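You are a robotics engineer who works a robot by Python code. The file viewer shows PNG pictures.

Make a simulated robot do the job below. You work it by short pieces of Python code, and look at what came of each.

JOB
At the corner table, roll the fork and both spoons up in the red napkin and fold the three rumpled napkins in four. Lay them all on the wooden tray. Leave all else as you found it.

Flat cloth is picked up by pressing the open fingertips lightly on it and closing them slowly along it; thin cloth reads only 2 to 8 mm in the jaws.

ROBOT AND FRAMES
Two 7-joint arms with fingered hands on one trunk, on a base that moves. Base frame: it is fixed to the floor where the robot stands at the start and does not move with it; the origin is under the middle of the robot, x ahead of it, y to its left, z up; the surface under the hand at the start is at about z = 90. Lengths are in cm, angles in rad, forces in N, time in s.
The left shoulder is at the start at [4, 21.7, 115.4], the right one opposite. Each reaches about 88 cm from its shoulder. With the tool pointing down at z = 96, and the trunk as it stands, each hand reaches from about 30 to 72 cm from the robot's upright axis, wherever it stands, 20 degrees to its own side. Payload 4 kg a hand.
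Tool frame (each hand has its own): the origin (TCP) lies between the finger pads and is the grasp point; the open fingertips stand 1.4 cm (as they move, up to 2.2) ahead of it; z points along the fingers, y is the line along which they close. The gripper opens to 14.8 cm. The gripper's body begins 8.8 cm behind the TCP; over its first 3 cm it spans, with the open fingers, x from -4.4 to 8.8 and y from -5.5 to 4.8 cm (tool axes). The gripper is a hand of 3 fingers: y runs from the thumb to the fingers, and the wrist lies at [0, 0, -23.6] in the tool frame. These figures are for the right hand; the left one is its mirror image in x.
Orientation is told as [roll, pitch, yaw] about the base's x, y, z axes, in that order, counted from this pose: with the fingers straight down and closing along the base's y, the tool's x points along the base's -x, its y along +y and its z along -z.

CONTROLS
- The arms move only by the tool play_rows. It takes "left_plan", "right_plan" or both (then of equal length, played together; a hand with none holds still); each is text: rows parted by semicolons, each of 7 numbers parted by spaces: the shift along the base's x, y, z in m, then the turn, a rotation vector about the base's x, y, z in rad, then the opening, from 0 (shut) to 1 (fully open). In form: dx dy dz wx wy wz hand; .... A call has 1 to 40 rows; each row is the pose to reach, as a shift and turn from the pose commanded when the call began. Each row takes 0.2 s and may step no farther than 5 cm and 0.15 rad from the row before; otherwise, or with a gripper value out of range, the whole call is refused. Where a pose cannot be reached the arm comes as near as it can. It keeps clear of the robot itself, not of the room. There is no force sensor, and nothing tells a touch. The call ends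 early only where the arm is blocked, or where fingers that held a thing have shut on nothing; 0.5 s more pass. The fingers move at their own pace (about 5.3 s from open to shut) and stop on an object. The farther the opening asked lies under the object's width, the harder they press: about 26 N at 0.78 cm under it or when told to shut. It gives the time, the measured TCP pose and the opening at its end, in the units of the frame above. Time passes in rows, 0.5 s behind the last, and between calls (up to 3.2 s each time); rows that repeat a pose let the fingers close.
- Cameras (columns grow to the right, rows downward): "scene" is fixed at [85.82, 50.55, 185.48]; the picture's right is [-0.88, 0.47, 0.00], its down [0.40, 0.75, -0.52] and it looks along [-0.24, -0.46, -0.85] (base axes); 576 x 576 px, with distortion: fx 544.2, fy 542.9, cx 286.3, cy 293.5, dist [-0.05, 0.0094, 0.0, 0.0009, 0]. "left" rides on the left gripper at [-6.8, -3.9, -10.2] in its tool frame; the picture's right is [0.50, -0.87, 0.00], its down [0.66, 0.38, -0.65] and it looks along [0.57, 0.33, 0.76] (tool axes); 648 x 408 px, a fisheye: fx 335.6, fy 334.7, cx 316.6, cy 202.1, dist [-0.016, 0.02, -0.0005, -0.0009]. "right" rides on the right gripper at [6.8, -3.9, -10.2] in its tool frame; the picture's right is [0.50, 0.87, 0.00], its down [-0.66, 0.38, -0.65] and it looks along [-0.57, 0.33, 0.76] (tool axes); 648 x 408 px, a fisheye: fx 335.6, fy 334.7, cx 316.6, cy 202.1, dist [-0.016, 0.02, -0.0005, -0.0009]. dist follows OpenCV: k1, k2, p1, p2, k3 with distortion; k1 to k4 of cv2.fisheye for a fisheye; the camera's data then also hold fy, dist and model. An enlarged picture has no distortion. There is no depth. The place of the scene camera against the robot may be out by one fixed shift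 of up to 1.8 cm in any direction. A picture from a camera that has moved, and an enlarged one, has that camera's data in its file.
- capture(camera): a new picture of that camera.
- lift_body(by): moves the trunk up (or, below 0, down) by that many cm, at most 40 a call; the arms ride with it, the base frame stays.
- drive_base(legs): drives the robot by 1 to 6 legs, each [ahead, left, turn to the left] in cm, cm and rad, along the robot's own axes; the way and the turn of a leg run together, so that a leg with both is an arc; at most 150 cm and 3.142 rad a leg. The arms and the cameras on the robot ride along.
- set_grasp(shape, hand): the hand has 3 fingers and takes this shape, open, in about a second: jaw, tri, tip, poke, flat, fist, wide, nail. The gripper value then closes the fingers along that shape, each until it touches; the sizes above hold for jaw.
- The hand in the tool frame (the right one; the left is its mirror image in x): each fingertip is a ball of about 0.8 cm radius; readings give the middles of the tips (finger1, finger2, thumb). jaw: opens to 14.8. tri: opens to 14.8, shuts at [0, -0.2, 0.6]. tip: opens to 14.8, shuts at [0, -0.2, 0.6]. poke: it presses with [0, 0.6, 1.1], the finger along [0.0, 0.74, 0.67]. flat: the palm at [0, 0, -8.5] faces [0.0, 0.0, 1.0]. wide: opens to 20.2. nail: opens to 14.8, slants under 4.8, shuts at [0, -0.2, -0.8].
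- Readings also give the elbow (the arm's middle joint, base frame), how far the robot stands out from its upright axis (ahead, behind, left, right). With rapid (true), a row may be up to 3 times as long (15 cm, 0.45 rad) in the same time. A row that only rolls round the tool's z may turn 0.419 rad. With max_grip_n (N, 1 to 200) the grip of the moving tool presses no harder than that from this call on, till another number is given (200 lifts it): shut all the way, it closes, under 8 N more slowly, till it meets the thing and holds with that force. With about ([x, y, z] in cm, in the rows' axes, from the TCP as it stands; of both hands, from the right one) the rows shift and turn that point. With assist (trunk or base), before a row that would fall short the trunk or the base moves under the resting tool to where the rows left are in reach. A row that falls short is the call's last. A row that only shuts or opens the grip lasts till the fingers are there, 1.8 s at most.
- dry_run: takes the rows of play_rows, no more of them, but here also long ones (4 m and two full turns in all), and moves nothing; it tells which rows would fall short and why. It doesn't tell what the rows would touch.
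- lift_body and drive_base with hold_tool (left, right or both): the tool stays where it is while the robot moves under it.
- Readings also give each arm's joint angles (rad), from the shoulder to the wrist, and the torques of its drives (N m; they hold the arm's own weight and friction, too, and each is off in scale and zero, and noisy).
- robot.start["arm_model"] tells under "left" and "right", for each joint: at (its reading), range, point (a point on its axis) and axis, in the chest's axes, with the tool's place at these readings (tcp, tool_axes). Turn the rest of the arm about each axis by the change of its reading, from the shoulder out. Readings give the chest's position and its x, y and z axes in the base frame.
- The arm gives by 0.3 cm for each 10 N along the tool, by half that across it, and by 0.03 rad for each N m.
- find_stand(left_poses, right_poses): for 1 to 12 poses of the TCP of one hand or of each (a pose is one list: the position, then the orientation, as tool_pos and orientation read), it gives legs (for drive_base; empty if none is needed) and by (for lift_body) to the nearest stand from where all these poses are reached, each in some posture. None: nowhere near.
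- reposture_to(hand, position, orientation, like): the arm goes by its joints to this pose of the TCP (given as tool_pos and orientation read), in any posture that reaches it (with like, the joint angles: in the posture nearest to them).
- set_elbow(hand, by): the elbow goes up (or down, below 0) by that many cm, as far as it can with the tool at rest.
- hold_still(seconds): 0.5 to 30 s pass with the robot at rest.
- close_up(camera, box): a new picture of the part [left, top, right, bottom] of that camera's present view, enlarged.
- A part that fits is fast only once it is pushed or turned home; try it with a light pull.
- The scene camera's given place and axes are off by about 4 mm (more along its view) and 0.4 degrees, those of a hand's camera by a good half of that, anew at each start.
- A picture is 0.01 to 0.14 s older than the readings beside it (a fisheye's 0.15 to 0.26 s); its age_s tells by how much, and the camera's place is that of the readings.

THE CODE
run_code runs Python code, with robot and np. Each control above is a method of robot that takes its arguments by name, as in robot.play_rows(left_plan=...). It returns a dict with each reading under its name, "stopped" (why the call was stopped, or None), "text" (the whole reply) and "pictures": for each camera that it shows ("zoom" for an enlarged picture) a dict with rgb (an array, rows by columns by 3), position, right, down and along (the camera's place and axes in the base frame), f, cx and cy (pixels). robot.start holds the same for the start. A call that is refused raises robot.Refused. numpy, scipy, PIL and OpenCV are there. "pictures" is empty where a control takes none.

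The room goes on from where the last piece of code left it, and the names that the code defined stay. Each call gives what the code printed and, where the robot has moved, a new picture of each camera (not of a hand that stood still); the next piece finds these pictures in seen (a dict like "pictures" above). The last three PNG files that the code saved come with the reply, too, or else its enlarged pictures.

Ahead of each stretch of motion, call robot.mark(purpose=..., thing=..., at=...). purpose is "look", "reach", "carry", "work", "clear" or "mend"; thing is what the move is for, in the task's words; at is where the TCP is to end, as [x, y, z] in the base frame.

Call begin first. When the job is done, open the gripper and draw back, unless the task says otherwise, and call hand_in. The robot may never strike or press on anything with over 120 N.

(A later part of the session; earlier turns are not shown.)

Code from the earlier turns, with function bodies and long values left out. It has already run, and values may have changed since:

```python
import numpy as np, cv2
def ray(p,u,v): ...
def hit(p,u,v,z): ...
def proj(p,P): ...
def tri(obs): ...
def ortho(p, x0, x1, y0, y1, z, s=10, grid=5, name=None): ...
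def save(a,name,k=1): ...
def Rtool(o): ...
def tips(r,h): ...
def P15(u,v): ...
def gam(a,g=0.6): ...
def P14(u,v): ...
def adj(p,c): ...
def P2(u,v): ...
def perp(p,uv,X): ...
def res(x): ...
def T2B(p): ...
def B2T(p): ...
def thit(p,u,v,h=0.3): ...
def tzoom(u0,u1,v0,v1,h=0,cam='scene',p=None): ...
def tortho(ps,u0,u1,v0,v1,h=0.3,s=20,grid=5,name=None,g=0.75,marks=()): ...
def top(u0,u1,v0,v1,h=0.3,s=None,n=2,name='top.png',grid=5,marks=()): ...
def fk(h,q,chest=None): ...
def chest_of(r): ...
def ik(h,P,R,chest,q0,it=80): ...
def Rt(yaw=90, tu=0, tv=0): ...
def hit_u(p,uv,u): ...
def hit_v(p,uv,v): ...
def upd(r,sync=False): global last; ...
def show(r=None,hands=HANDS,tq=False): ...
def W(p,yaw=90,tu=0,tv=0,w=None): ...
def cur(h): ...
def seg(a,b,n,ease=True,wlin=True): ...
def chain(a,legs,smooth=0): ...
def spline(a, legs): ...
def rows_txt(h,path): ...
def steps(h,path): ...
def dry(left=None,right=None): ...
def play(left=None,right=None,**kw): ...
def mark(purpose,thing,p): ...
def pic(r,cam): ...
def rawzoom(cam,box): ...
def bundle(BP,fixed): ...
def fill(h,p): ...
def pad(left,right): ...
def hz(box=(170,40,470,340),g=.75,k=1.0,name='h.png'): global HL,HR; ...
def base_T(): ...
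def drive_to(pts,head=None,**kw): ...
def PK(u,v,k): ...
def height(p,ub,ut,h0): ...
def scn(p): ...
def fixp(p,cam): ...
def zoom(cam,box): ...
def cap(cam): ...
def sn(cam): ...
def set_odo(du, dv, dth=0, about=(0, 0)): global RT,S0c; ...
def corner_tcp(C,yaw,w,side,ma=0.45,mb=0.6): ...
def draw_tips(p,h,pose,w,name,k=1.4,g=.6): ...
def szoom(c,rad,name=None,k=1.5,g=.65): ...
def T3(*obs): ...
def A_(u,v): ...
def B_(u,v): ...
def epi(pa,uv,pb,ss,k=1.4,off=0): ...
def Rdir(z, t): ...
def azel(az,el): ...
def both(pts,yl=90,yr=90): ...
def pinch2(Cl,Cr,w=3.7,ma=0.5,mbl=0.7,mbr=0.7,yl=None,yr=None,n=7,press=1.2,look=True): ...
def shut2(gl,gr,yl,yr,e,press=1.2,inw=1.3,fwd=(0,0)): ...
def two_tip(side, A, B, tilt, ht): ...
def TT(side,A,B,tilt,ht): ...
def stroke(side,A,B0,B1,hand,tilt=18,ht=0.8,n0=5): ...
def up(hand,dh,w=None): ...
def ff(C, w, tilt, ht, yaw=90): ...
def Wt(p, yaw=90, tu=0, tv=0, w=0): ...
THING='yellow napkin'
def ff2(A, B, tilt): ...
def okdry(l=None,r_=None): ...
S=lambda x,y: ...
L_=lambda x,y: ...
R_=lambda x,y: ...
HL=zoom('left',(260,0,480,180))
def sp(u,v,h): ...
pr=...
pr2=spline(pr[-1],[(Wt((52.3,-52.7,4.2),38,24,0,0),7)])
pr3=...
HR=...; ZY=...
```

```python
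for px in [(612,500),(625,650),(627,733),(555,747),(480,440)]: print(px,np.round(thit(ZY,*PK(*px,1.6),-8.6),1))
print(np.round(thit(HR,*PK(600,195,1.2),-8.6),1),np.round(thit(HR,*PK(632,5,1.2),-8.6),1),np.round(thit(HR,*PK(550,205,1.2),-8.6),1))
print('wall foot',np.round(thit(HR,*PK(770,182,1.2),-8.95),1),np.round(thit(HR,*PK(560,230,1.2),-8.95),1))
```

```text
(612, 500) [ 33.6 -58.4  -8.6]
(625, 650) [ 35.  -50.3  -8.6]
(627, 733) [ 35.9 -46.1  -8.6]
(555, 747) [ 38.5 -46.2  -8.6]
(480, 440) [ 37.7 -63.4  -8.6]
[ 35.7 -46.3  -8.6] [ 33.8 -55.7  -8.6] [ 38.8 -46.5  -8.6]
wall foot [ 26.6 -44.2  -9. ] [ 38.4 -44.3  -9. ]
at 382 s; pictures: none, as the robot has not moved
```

```python
pr=spline(cur('right'),[(Wt((46.8,-52.5,13.0),50,18,0,0),4),(Wt((50.5,-52.4,9),50,22,0,0),3),(Wt((52.5,-52.4,4.2),48,24,0,0),4)])
if okdry(None,pr):
    r=play(right=pr); show(hands=('right',))
    ZY=szoom((43,-54,-2),14,name='y.png',k=1.6,g=.75)
    HR=zoom('right',(160,0,600,408)); save(gam(HR['rgb'],.7),'hr.png',1.2)
```

```text
right 11 rows, max step 2.12 cm 0.053 rad
every row is in reach
right fingertips at the last pose, as now bent (base frame): [[73.9, -65.6, 93.5], [75.1, -64.7, 94.0], [75.3, -65.8, 94.3]]
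t 385.1 stopped: None base [7.14, -42.52, 0.001] chest z 115.24
  right tcp [ 52.3  -52.47   4.74] err [ 0.04 -0.07 -0.01] rot 0.005 w 0.0 tips [[51.54, -52.82, 3.45], [52.67, -51.77, 3.89], [53.01, -52.81, 4.18]]
     q [1.65, 0.59, -1.66, 1.41, -2.32, 1.55, 1.31] elb [ 24. -74.  28.]
at 385 s; pictures: scene, right, y.png, hr.png
```

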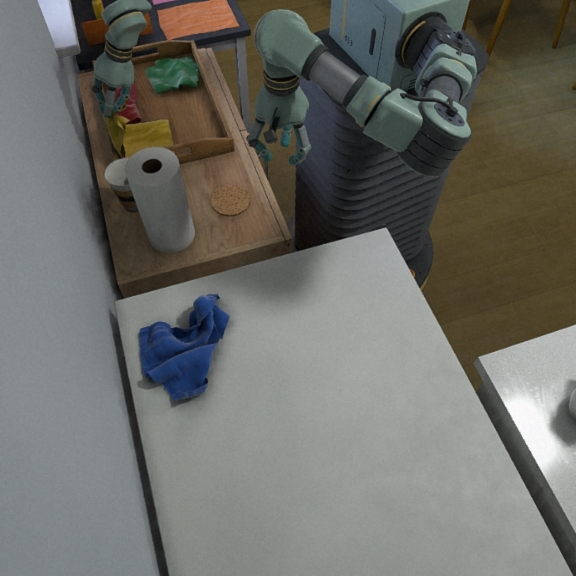

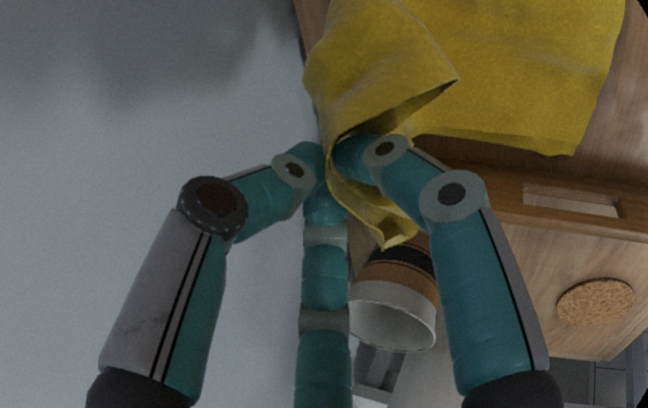

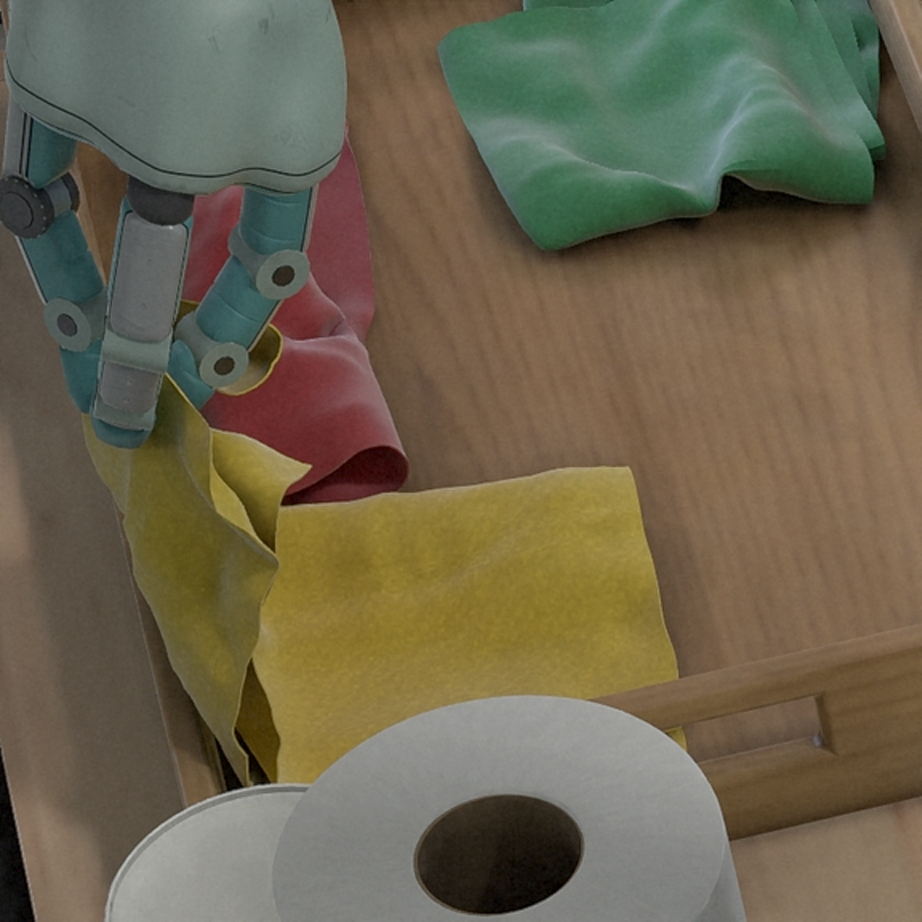

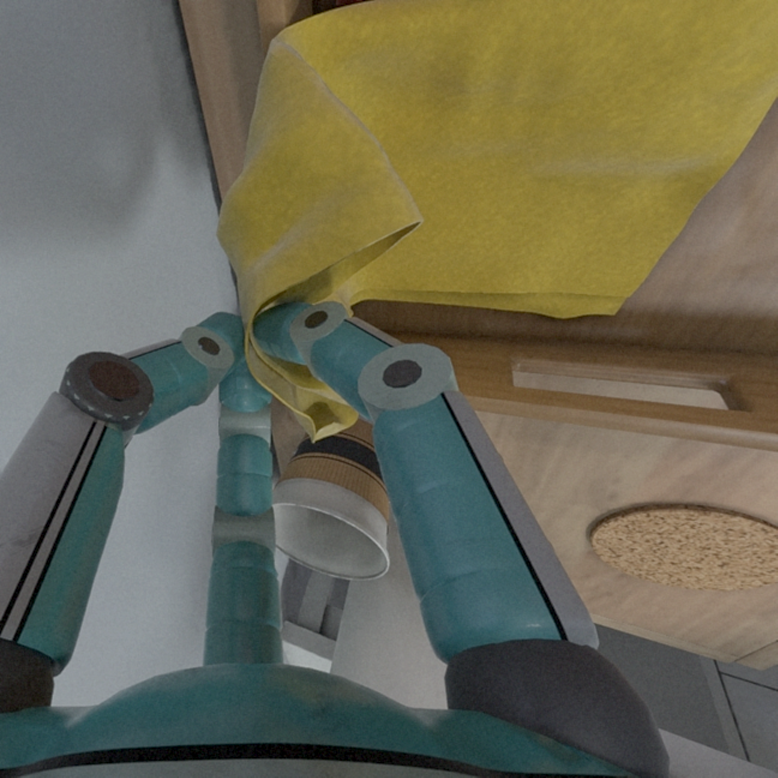

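```python
for px in [(630,467),(685,735),(290,505)]: print(px,np.round(thit(ZY,*PK(*px,1.6),-8.6),1))
print(np.round(thit(HR,*PK(615,313,1.2),-8.6),1),np.round(thit(HR,*PK(360,300,1.2),-8.6),1))
pr=spline(cur('right'),[(Wt((48,-52.4,2.8),44,24,0,0),3),(Wt((44,-52.4,0.4),42,24,0,0),3),(Wt((41,-52.4,-3.2),40,24,0,0),4)])
mark('work',THING,(39.5,-52.4,-6.5))
if okdry(None,pr):
    r=play(right=pr); show(hands=('right',))
    ZY=szoom((43,-54,-4),12,name='y.png',k=1.6,g=.75)
    HR=zoom('right',(140,0,580,408)); save(gam(HR['rgb'],.7),'hr.png',1.2)
```

```text
(630, 467) [ 37.7 -60.3  -8.6]
(685, 735) [ 38.7 -47.3  -8.6]
(290, 505) [ 48.9 -62.   -8.6]
[ 38.9 -46.6  -8.6] [ 51.  -46.8  -8.6]
right 10 rows, max step 1.63 cm 0.023 rad
every row is in reach
right fingertips at the last pose, as now bent (base frame): [[62.5, -63.6, 86.1], [63.9, -62.9, 86.6], [63.9, -64.0, 86.8]]
t 387.8 stopped: None base [7.14, -42.52, 0.001] chest z 115.24
  right tcp [ 40.81 -52.47  -2.66] err [ 0.05 -0.07 -0.01] rot 0.003 w 0.0 tips [[40.03, -52.65, -3.97], [41.28, -51.77, -3.47], [41.48, -52.86, -3.24]]
     q [1.51, 0.74, -1.69, 1.92, -2.58, 1.62, 1.81] elb [ 22. -79.  23.]
at 388 s; pictures: scene, right, y.png, hr.png
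```

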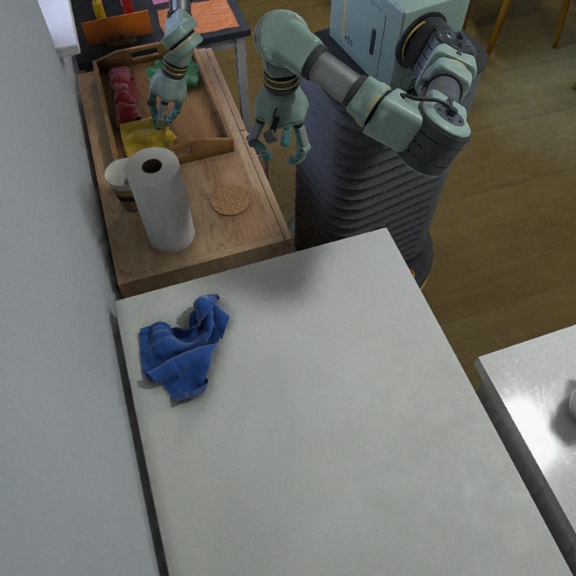

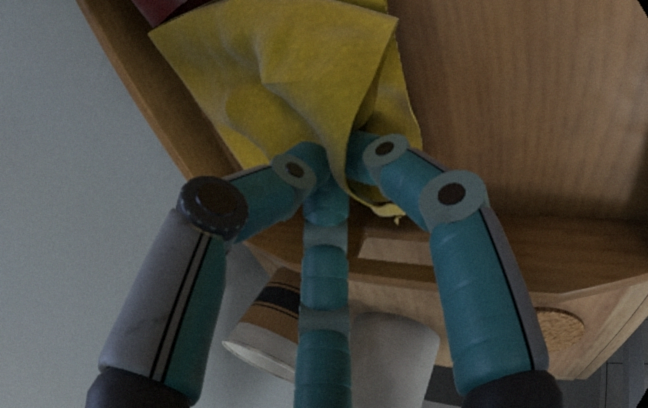

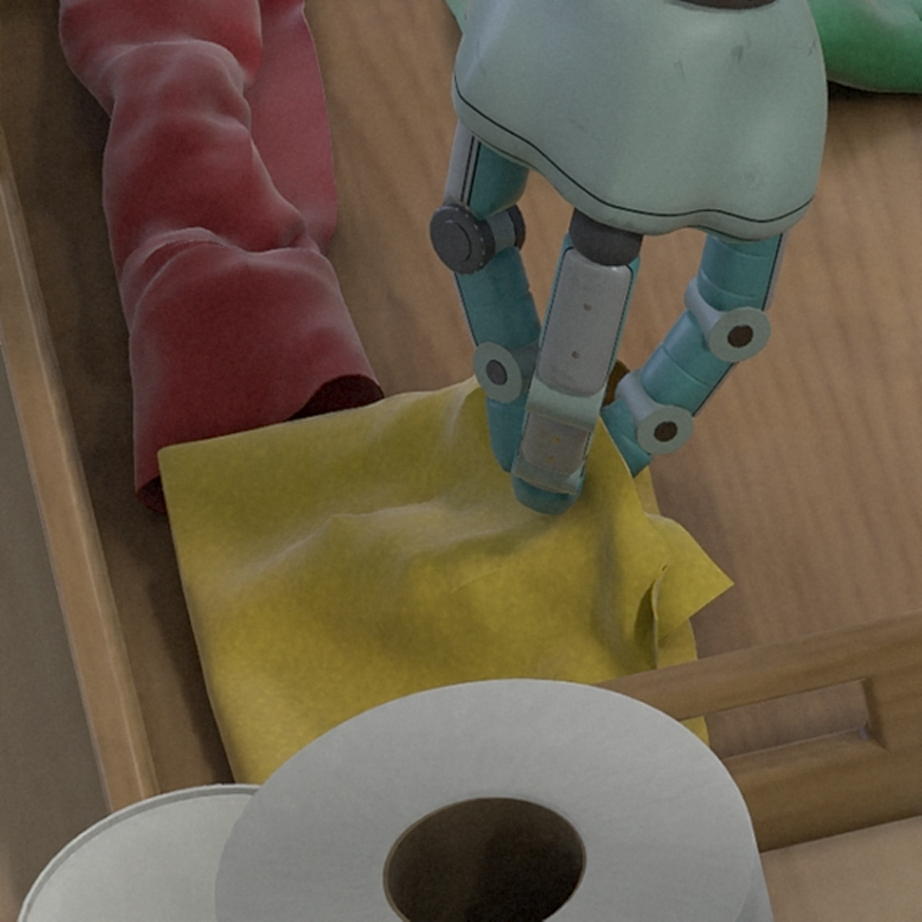

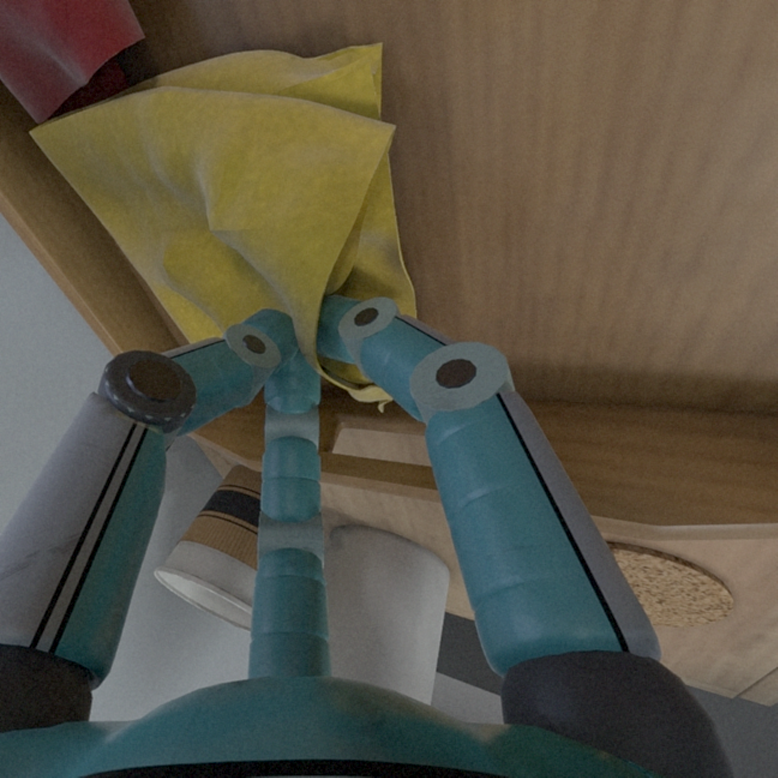

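```python
pr=seg(cur('right'),Wt((40.0,-53.1,-6.4),39,24,0,0),4)
pr2=spline(pr[-1],[(Wt((39.0,-53.1,-5.7),39,24,0,2.4),4),(Wt((36,-53,-2.5),42,22,0,3.4),3),(Wt((31,-52,7),60,12,0,4),5)])
if okdry(None,pr+pr2):
    r=play(right=pr); mark('clear',THING,(31,-52,7)); r=play(right=pr2); show(hands=('right',))
    ZY=szoom((43,-54,-4),12,name='y.png',k=1.6,g=.75)
    HR=zoom('right',(40,0,400,300)); save(gam(HR['rgb'],.7),'hr.png',1.4)
```

```text
right 16 rows, max step 2.54 cm 0.072 rad
every row is in reach
right fingertips at the last pose, as now bent (base frame): [[52.6, -62.0, 96.6], [53.8, -60.9, 96.8], [54.2, -61.9, 97.0]]
t 392.7 stopped: None base [7.14, -42.52, 0.001] chest z 115.06
  right tcp [ 30.93 -52.06   7.62] err [ 0.05 -0.06  0.03] rot 0.004 w 3.93 tips [[28.74, -53.49, 6.49], [31.0, -49.29, 7.06], [33.43, -53.5, 7.53]]
     q [1.8, 0.77, -1.66, 2.12, -2.19, 1.85, 1.45] elb [ 21. -80.  31.]
at 393 s; pictures: scene, right, y.png, hr.png
```

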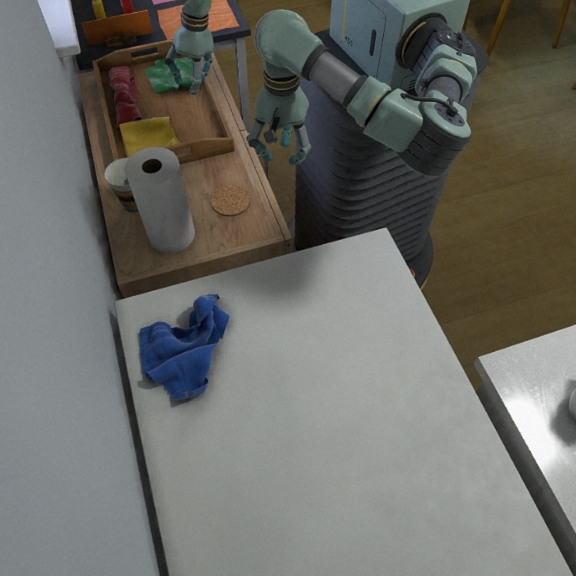

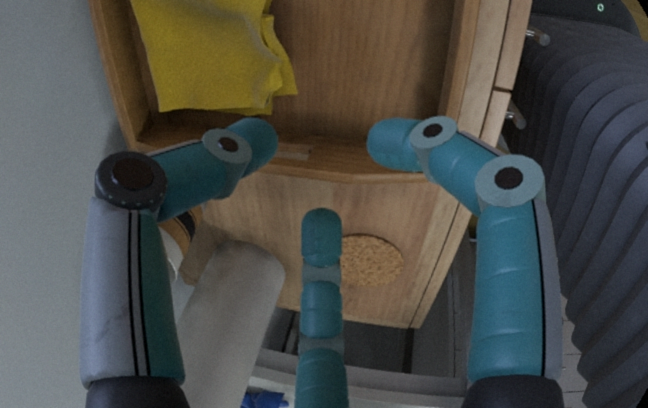

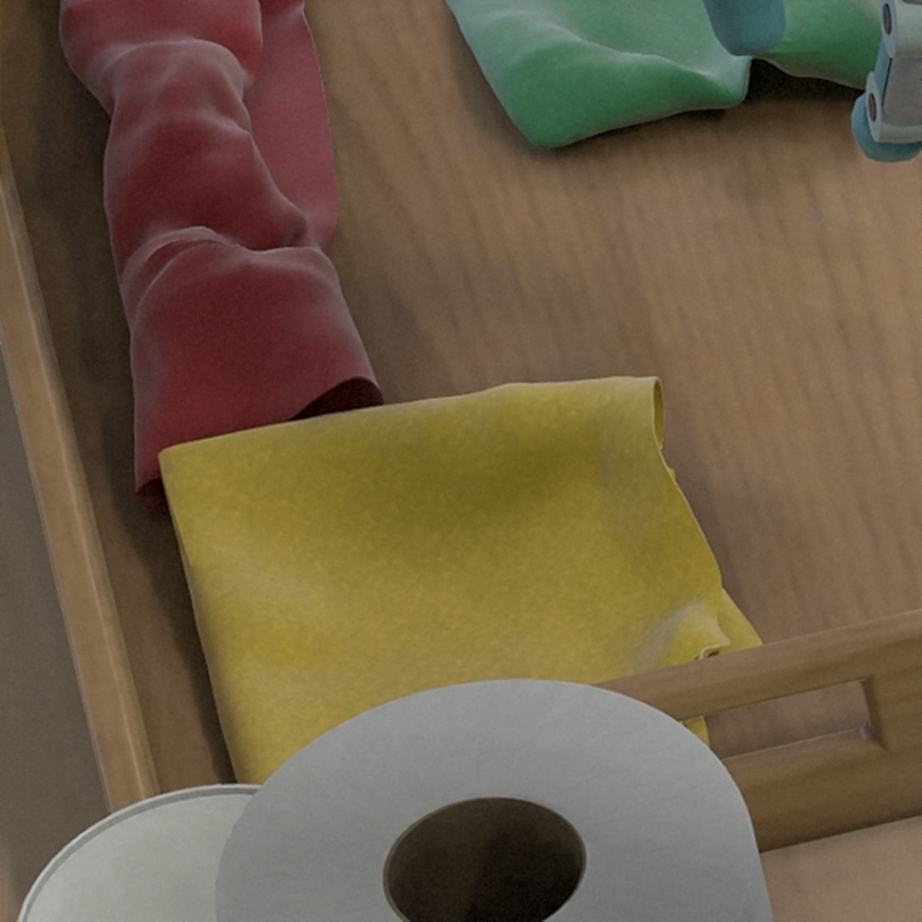

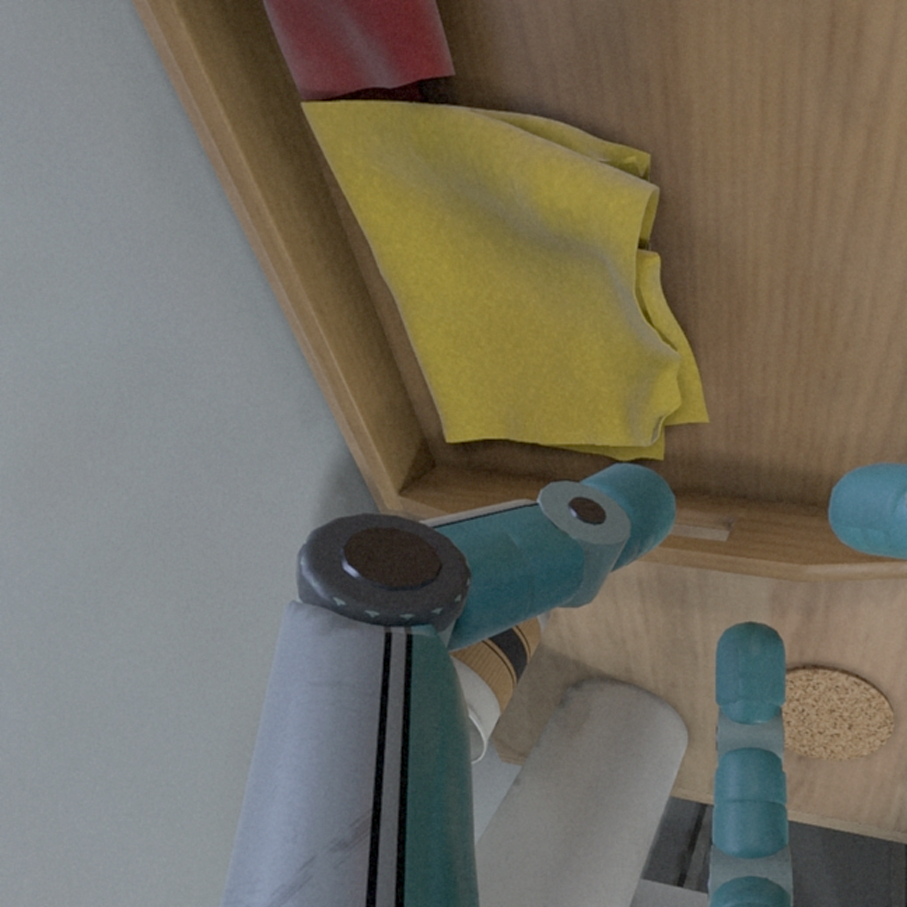

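```python
S=lambda x,y:(ZY,*PK(x,y,1.6)); R_=lambda x,y:(HR,*PK(x,y,1.4))
print(T3(S(658,378),R_(657,187)),T3(S(160,452),R_(303,103)),T3(S(728,645),R_(660,425)))
top(20,56,-92,-44,-8.0,n=3,name='top.png',grid=2)
ZB=szoom((47.5,14.5,1),12.5,name='b.png',k=1.7,g=.55)
```

```text
(array([ 37.09, -58.1 ,  -6.05]), array([0.11, 0.11])) (array([ 50.72, -60.29,  -6.69]), array([0.05, 0.05])) (array([ 37.81, -48.85,  -7.28]), array([0.31, 0.31]))
at 393 s; pictures: top.png, b.png
```

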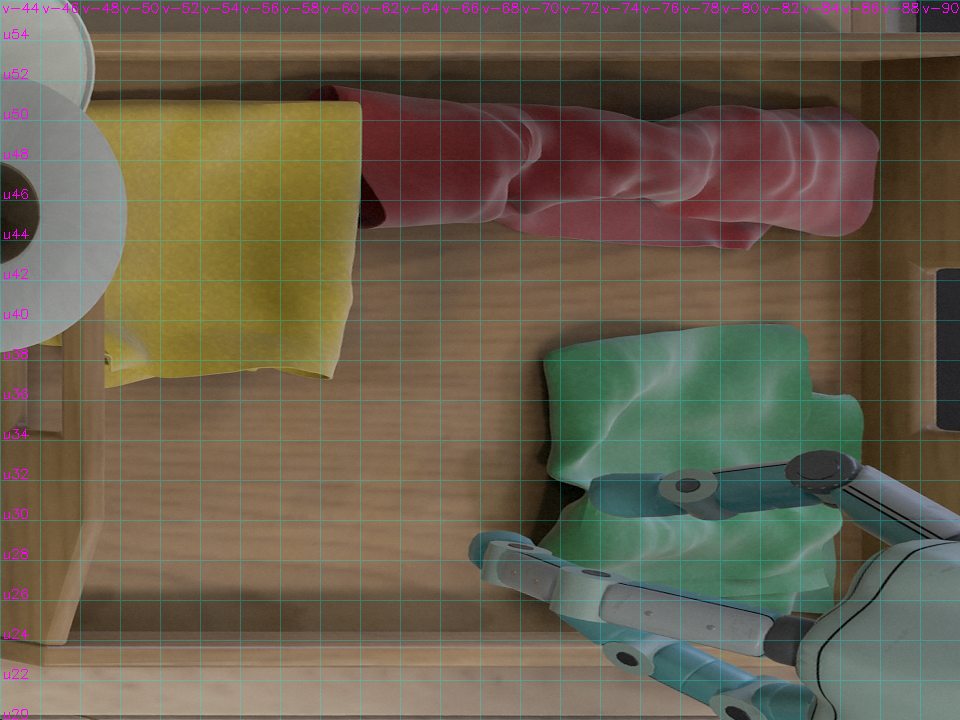

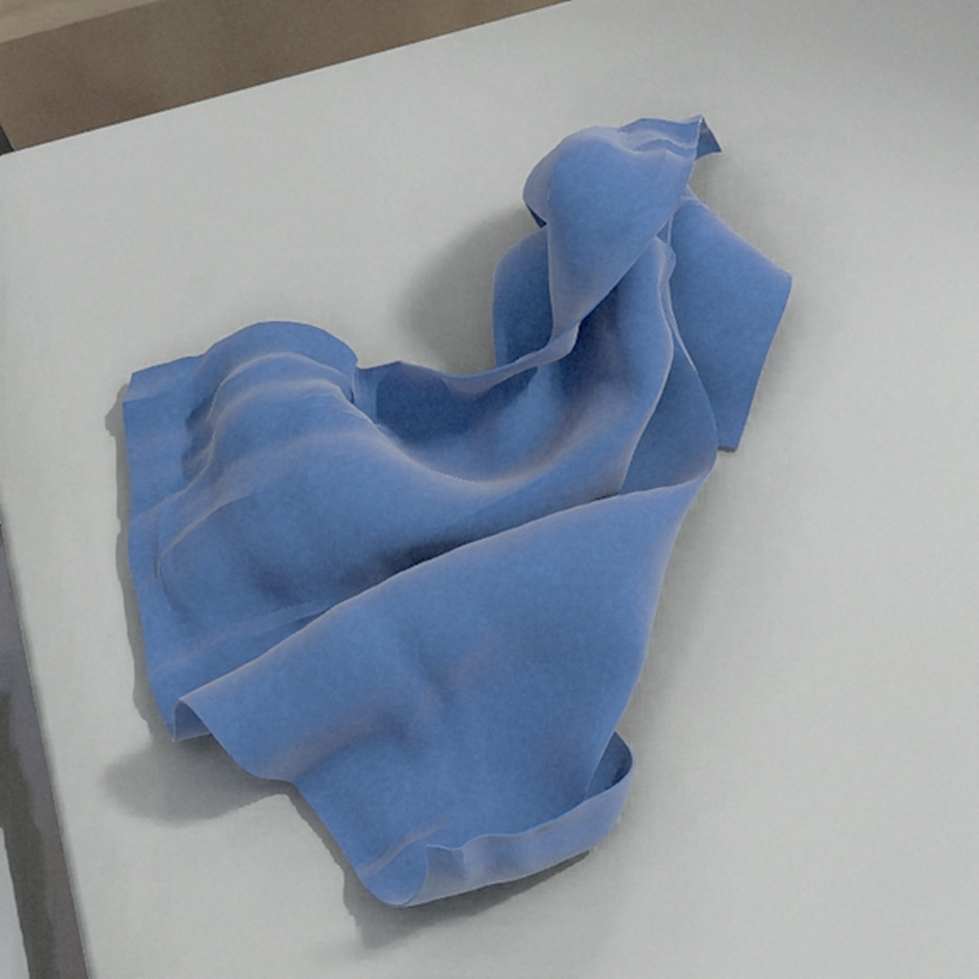

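```python
mark('work',THING,(42.5,-54.3,-6.8))
Cn=np.array([39.0,-54.3])
p1=spline(cur('right'),[(ff(Cn,4.8,16,-3.5,90),6)]); p1+=seg(p1[-1],ff(Cn,4.8,16,-7.8,90),4)
p1+=seg(p1[-1],ff(Cn+[1.7,0],4.8,16,-7.8,90),4)
p2=spline(p1[-1],[(ff(Cn+[1.4,0],4.8,16,-4,90),3),(W((33,-49,8),90,8,0,4),5),(W((23,-39,19),90,0,0,4),6)])
if okdry(None,p1+p2):
    r=play(right=p1); show(hands=('right',),tq=True); mark('clear',THING,(23,-39,19)); r=play(right=p2)
    ZY=szoom((40,-66,-6),22,name='y.png',k=1.6,g=.75)
    top(20,56,-92,-44,-8.0,n=3,name='top.png',grid=2)
```

```text
right 28 rows, max step 3.57 cm 0.088 rad
every row is in reach
right fingertips at the last pose, as now bent (base frame): [[46.2, -49.6, 108.5], [47.0, -44.9, 108.5], [50.7, -47.9, 108.5]]
t 396.0 stopped: None base [7.14, -42.52, 0.001] chest z 115.29
  right tcp [ 42.14 -54.36  -6.78] err [ 0.07 -0.06  0.  ] rot 0.004 w 4.71 tips [[40.77, -57.09, -7.83], [40.73, -51.64, -7.82], [45.39, -54.38, -6.54]]
     q [1.55, 0.72, -1.84, 1.72, -2.31, 1.42, 0.87] elb [ 22. -78.  24.] ('tq', [13.14, 1.48, 8.7, -0.12, -0.41, -0.41, -0.06])
at 400 s; pictures: scene, right, y.png, top.png
```

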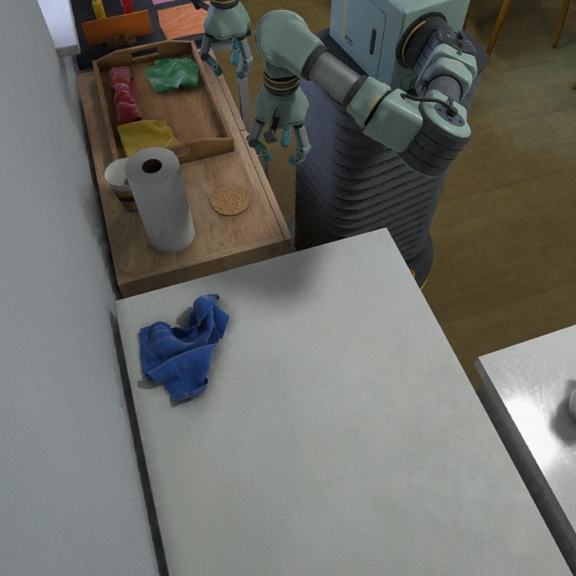

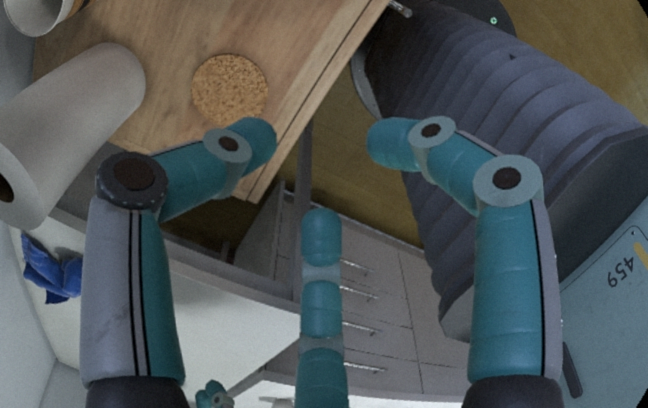

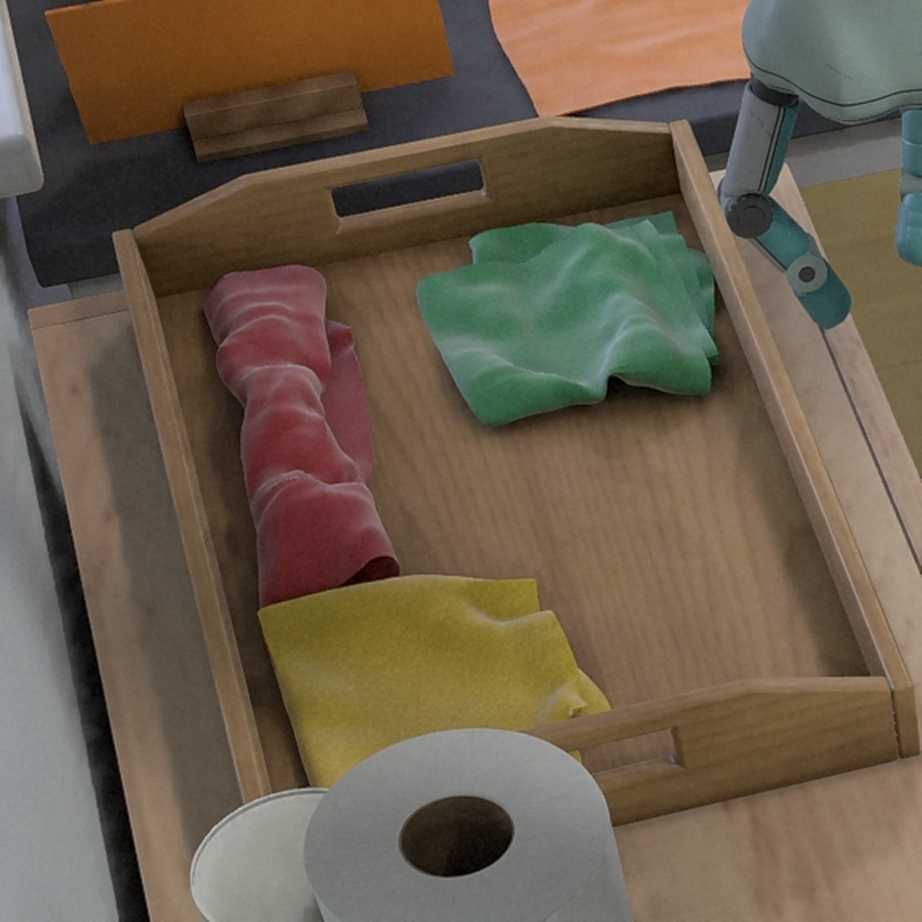

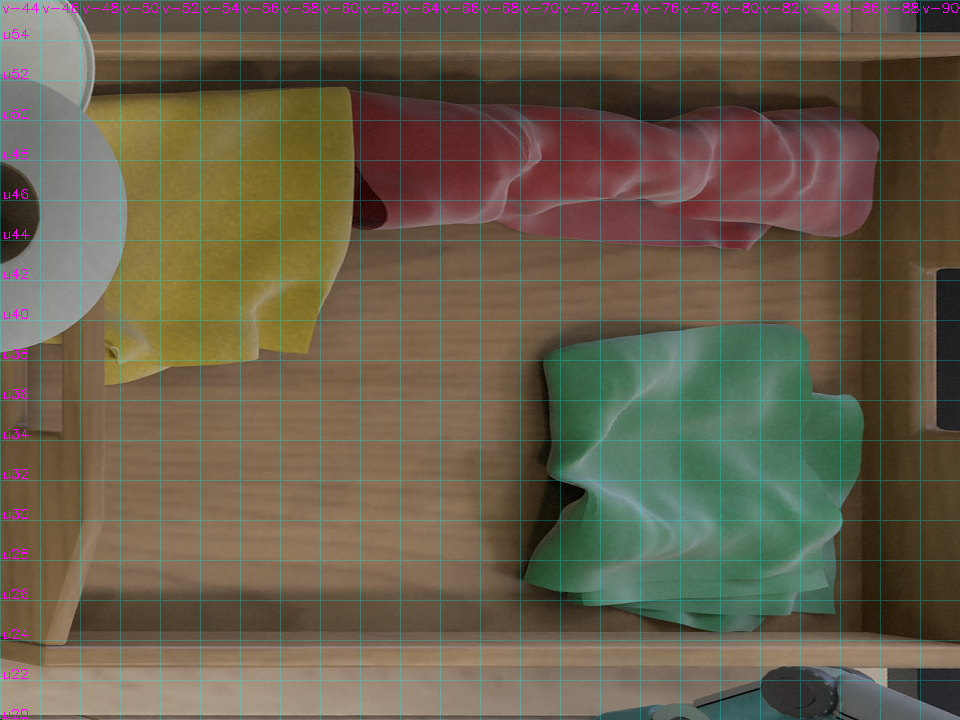

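```python
THING='blue napkin'
mark('reach',THING,(48.5,16,3))
r=drive_to([(-30.5,-19),(-29.8,2.6)]); show()
top(35,61,1,28,0.5,n=3,name='top.png',grid=2)
```

```text
[[-8.85, 23.43, 0.0], [4.15, 21.21, 0.0]] (array([-29.27097685,   2.6808421 ]), 0.001)
t 403.6 stopped: None base [2.93, 2.11, 0.001] chest z 115.29
  left tcp [ 9.46 33.86 20.01] err [0. 0. 0.] rot 0.0 w 4.08 tips [[8.1, 36.18, 19.4], [8.09, 31.45, 19.51], [12.28, 33.85, 19.42]]
     q [1.97, 0.84, -1.5, 1.9, -2.04, 2.3, 0.11] elb [-9. 54. 36.] 
  right tcp [11.56  4.32 18.98] err [0. 0. 0.] rot 0.0 w 3.78 tips [[10.14, 1.91, 18.4], [10.08, 6.71, 18.4], [14.2, 4.23, 18.39]]
     q [2.0, 0.39, -1.54, 1.88, -1.8, 1.99, 1.02] elb [ 11. -24.  40.]
at 404 s; pictures: scene, right, left, top.png
```

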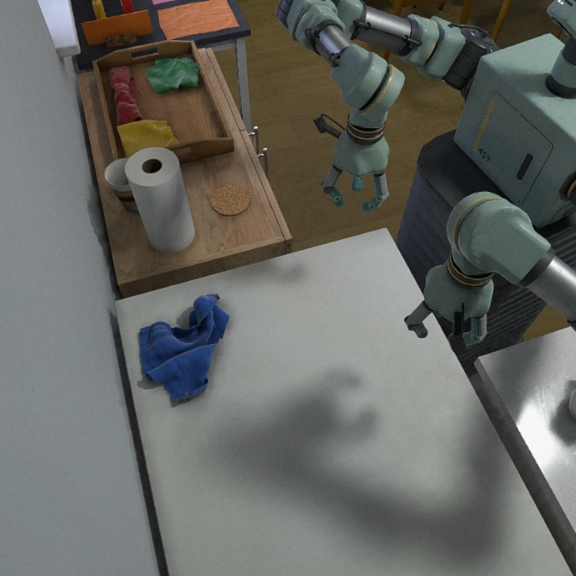

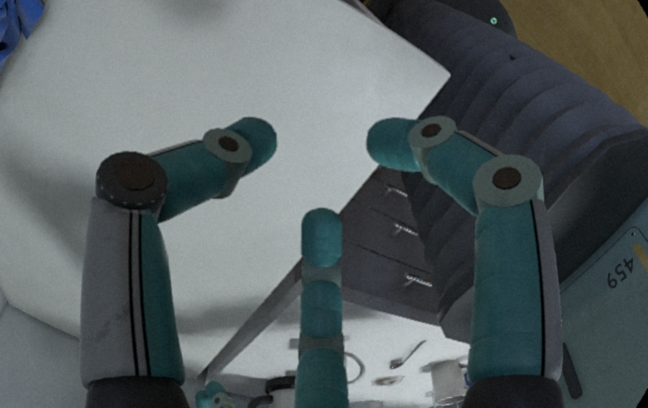

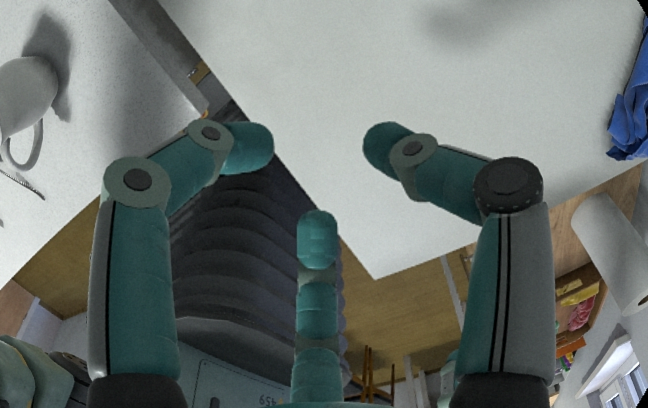

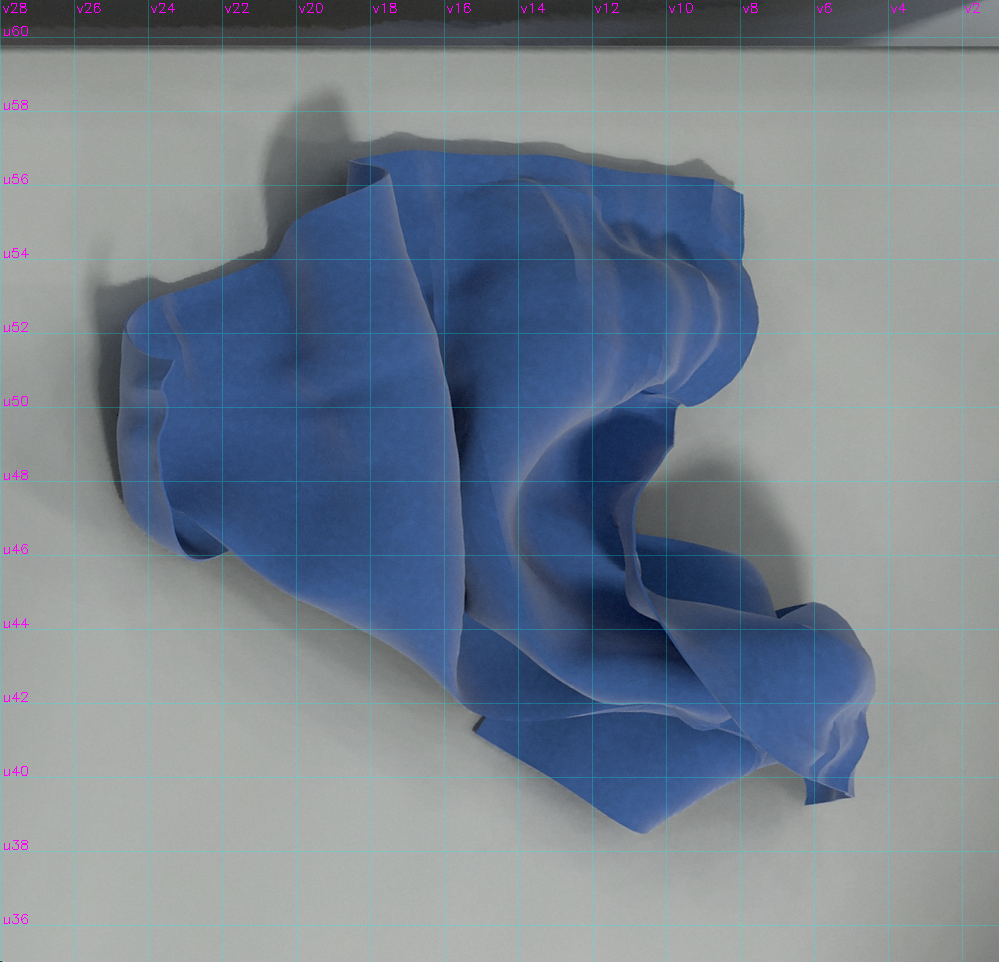

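```python
def rot2(v,deg): a=np.radians(deg); return np.array([v[0]*np.cos(a)-v[1]*np.sin(a),v[0]*np.sin(a)+v[1]*np.cos(a)])
M0=np.array([46.5,15.0]); hv=np.array([1.5,5.4])
def slide_pose(M,ang,tilt,dh=0,hA=0.92,hB=1.0):
    e=rot2(hv,ang); return ff2((*(M+e),hA+dh),(*(M-e),hB+dh),tilt)
pl=spline(cur('left'),[(slide_pose(M0-[6,-2],0,33,8),11),(slide_pose(M0,0,36,4.5),4)]); pl+=seg(pl[-1],slide_pose(M0,0,36),4)
pr=spline(cur('right'),[(Wt((14,-14,14),105,3,25,4.5),19)])
M1=np.array([17.4,9.6])
ps=spline(pl[-1],[(slide_pose(np.array([35,14.5]),-15,30),6),(slide_pose(np.array([24,12.5]),-33,24),6),(slide_pose(M1,-45,20),6)])
print(pl[-1][2])
if okdry(pl+ps,pr+[pr[-1]]*len(ps)):
    r=play(pl,pr); show(tq=True)
    HL=zoom('left',(120,0,520,400)); save(gam(HL['rgb'],.6),'hl.png',1.4)
```

```text
11.343281397440656
left 37 rows, max step 4.75 cm 0.057 rad
right 37 rows, max step 1.01 cm 0.027 rad
every row is in reach
left fingertips at the last pose, as now bent (base frame): [[53.0, 0.7, 91.7], [48.5, -0.9, 91.8], [52.1, -3.8, 93.1]]
right fingertips at the last pose, as now bent (base frame): [[41.9, -23.5, 102.9], [41.3, -19.1, 104.8], [45.7, -21.0, 104.6]]
t 408.9 stopped: None base [2.93, 2.11, 0.001] chest z 115.29
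  left tcp [49.03 14.23  3.34] err [ 0.34 -0.18 -0.01] rot 0.008 w 11.28 tips [[48.39, 20.25, 0.93], [45.31, 9.46, 0.97], [54.37, 12.73, 6.63]]
     q [1.5, -0.16, -1.27, 0.26, -2.16, 1.12, -0.34] elb [ 8. 22. 24.] ('tq', [20.94, -1.07, 1.91, 2.21, -0.04, -0.38, -0.07])
  right tcp [ 13.92 -14.12  14.56] err [-0.05  0.13  0.02] rot 0.004 w 4.17 tips [[13.16, -16.43, 12.81], [11.79, -11.97, 14.8], [16.79, -13.15, 14.5]]
     q [1.77, 1.18, -1.41, 2.17, -1.7, 1.66, 0.42] elb [ -1. -48.  29.] ('tq', [8.35, -2.36, 8.09, -1.1, -0.08, -0.57, -0.04])
at 409 s; pictures: scene, right, left, hl.png
```

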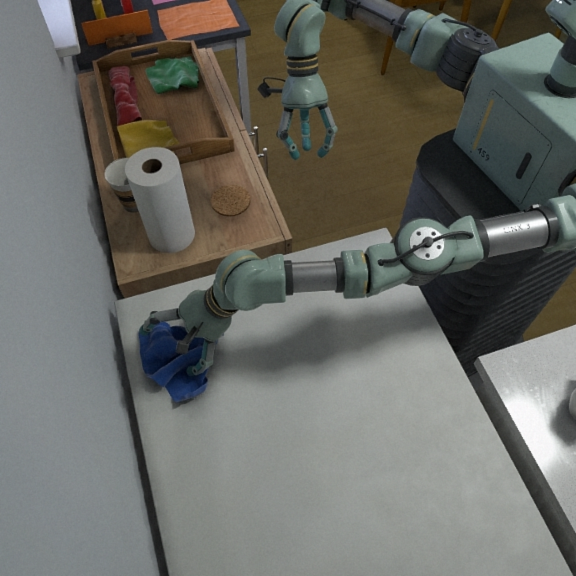

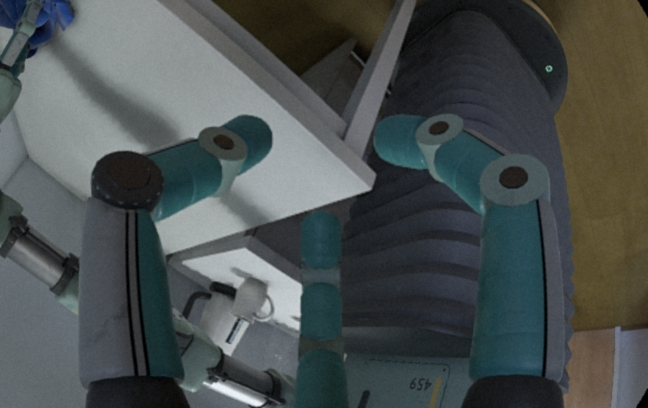

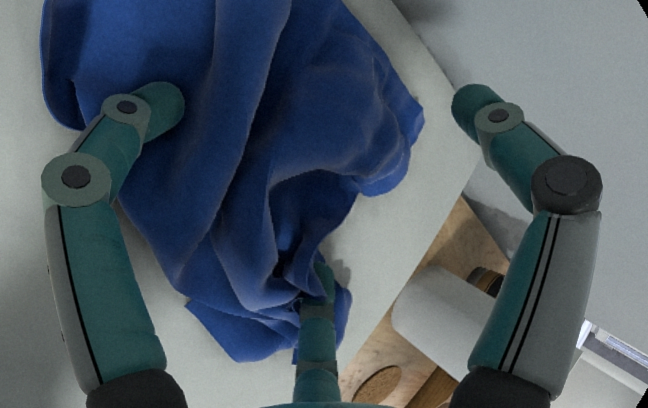

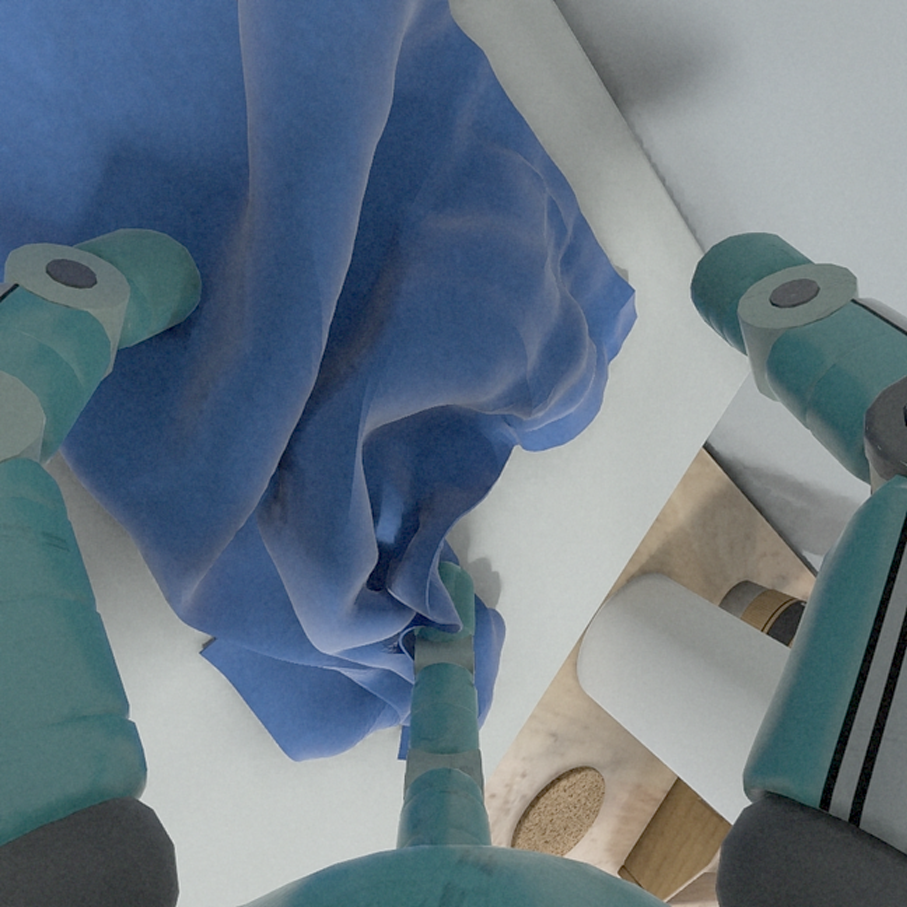

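```python
mark('work',THING,(19,8,2.5))
M1=np.array([17.4,10.2])
ps=spline(cur('left'),[(slide_pose(np.array([35,14.8]),-15,30),6),(slide_pose(np.array([24,13]),-33,24),6),(slide_pose(M1,-45,20),6)])
r=play(left=ps); show()
top(2,36,-8,26,0.5,n=3,name='top.png',grid=2); hz((120,0,520,400),g=.6)
```

```text
t 413.8 stopped: None base [2.93, 2.11, 0.001] chest z 115.24
  left tcp [18.83  7.64  2.66] err [ 0.03 -0.1   0.03] rot 0.003 w 11.49 tips [[22.26, 12.99, 0.92], [12.5, 7.39, 1.0], [21.91, 2.21, 4.33]]
     q [1.5, 0.36, -1.48, 1.83, -2.16, 1.56, -0.21] elb [ 4. 41. 23.] 
  right tcp [ 13.95 -14.18  14.53] err [-0.02  0.07 -0.01] rot 0.003 w 4.17 tips [[13.19, -16.48, 12.78], [11.82, -12.03, 14.77], [16.82, -13.2, 14.47]]
     q [1.77, 1.19, -1.41, 2.16, -1.7, 1.66, 0.41] elb [ -1. -48.  29.]
at 414 s; pictures: scene, left, top.png, h.png
```

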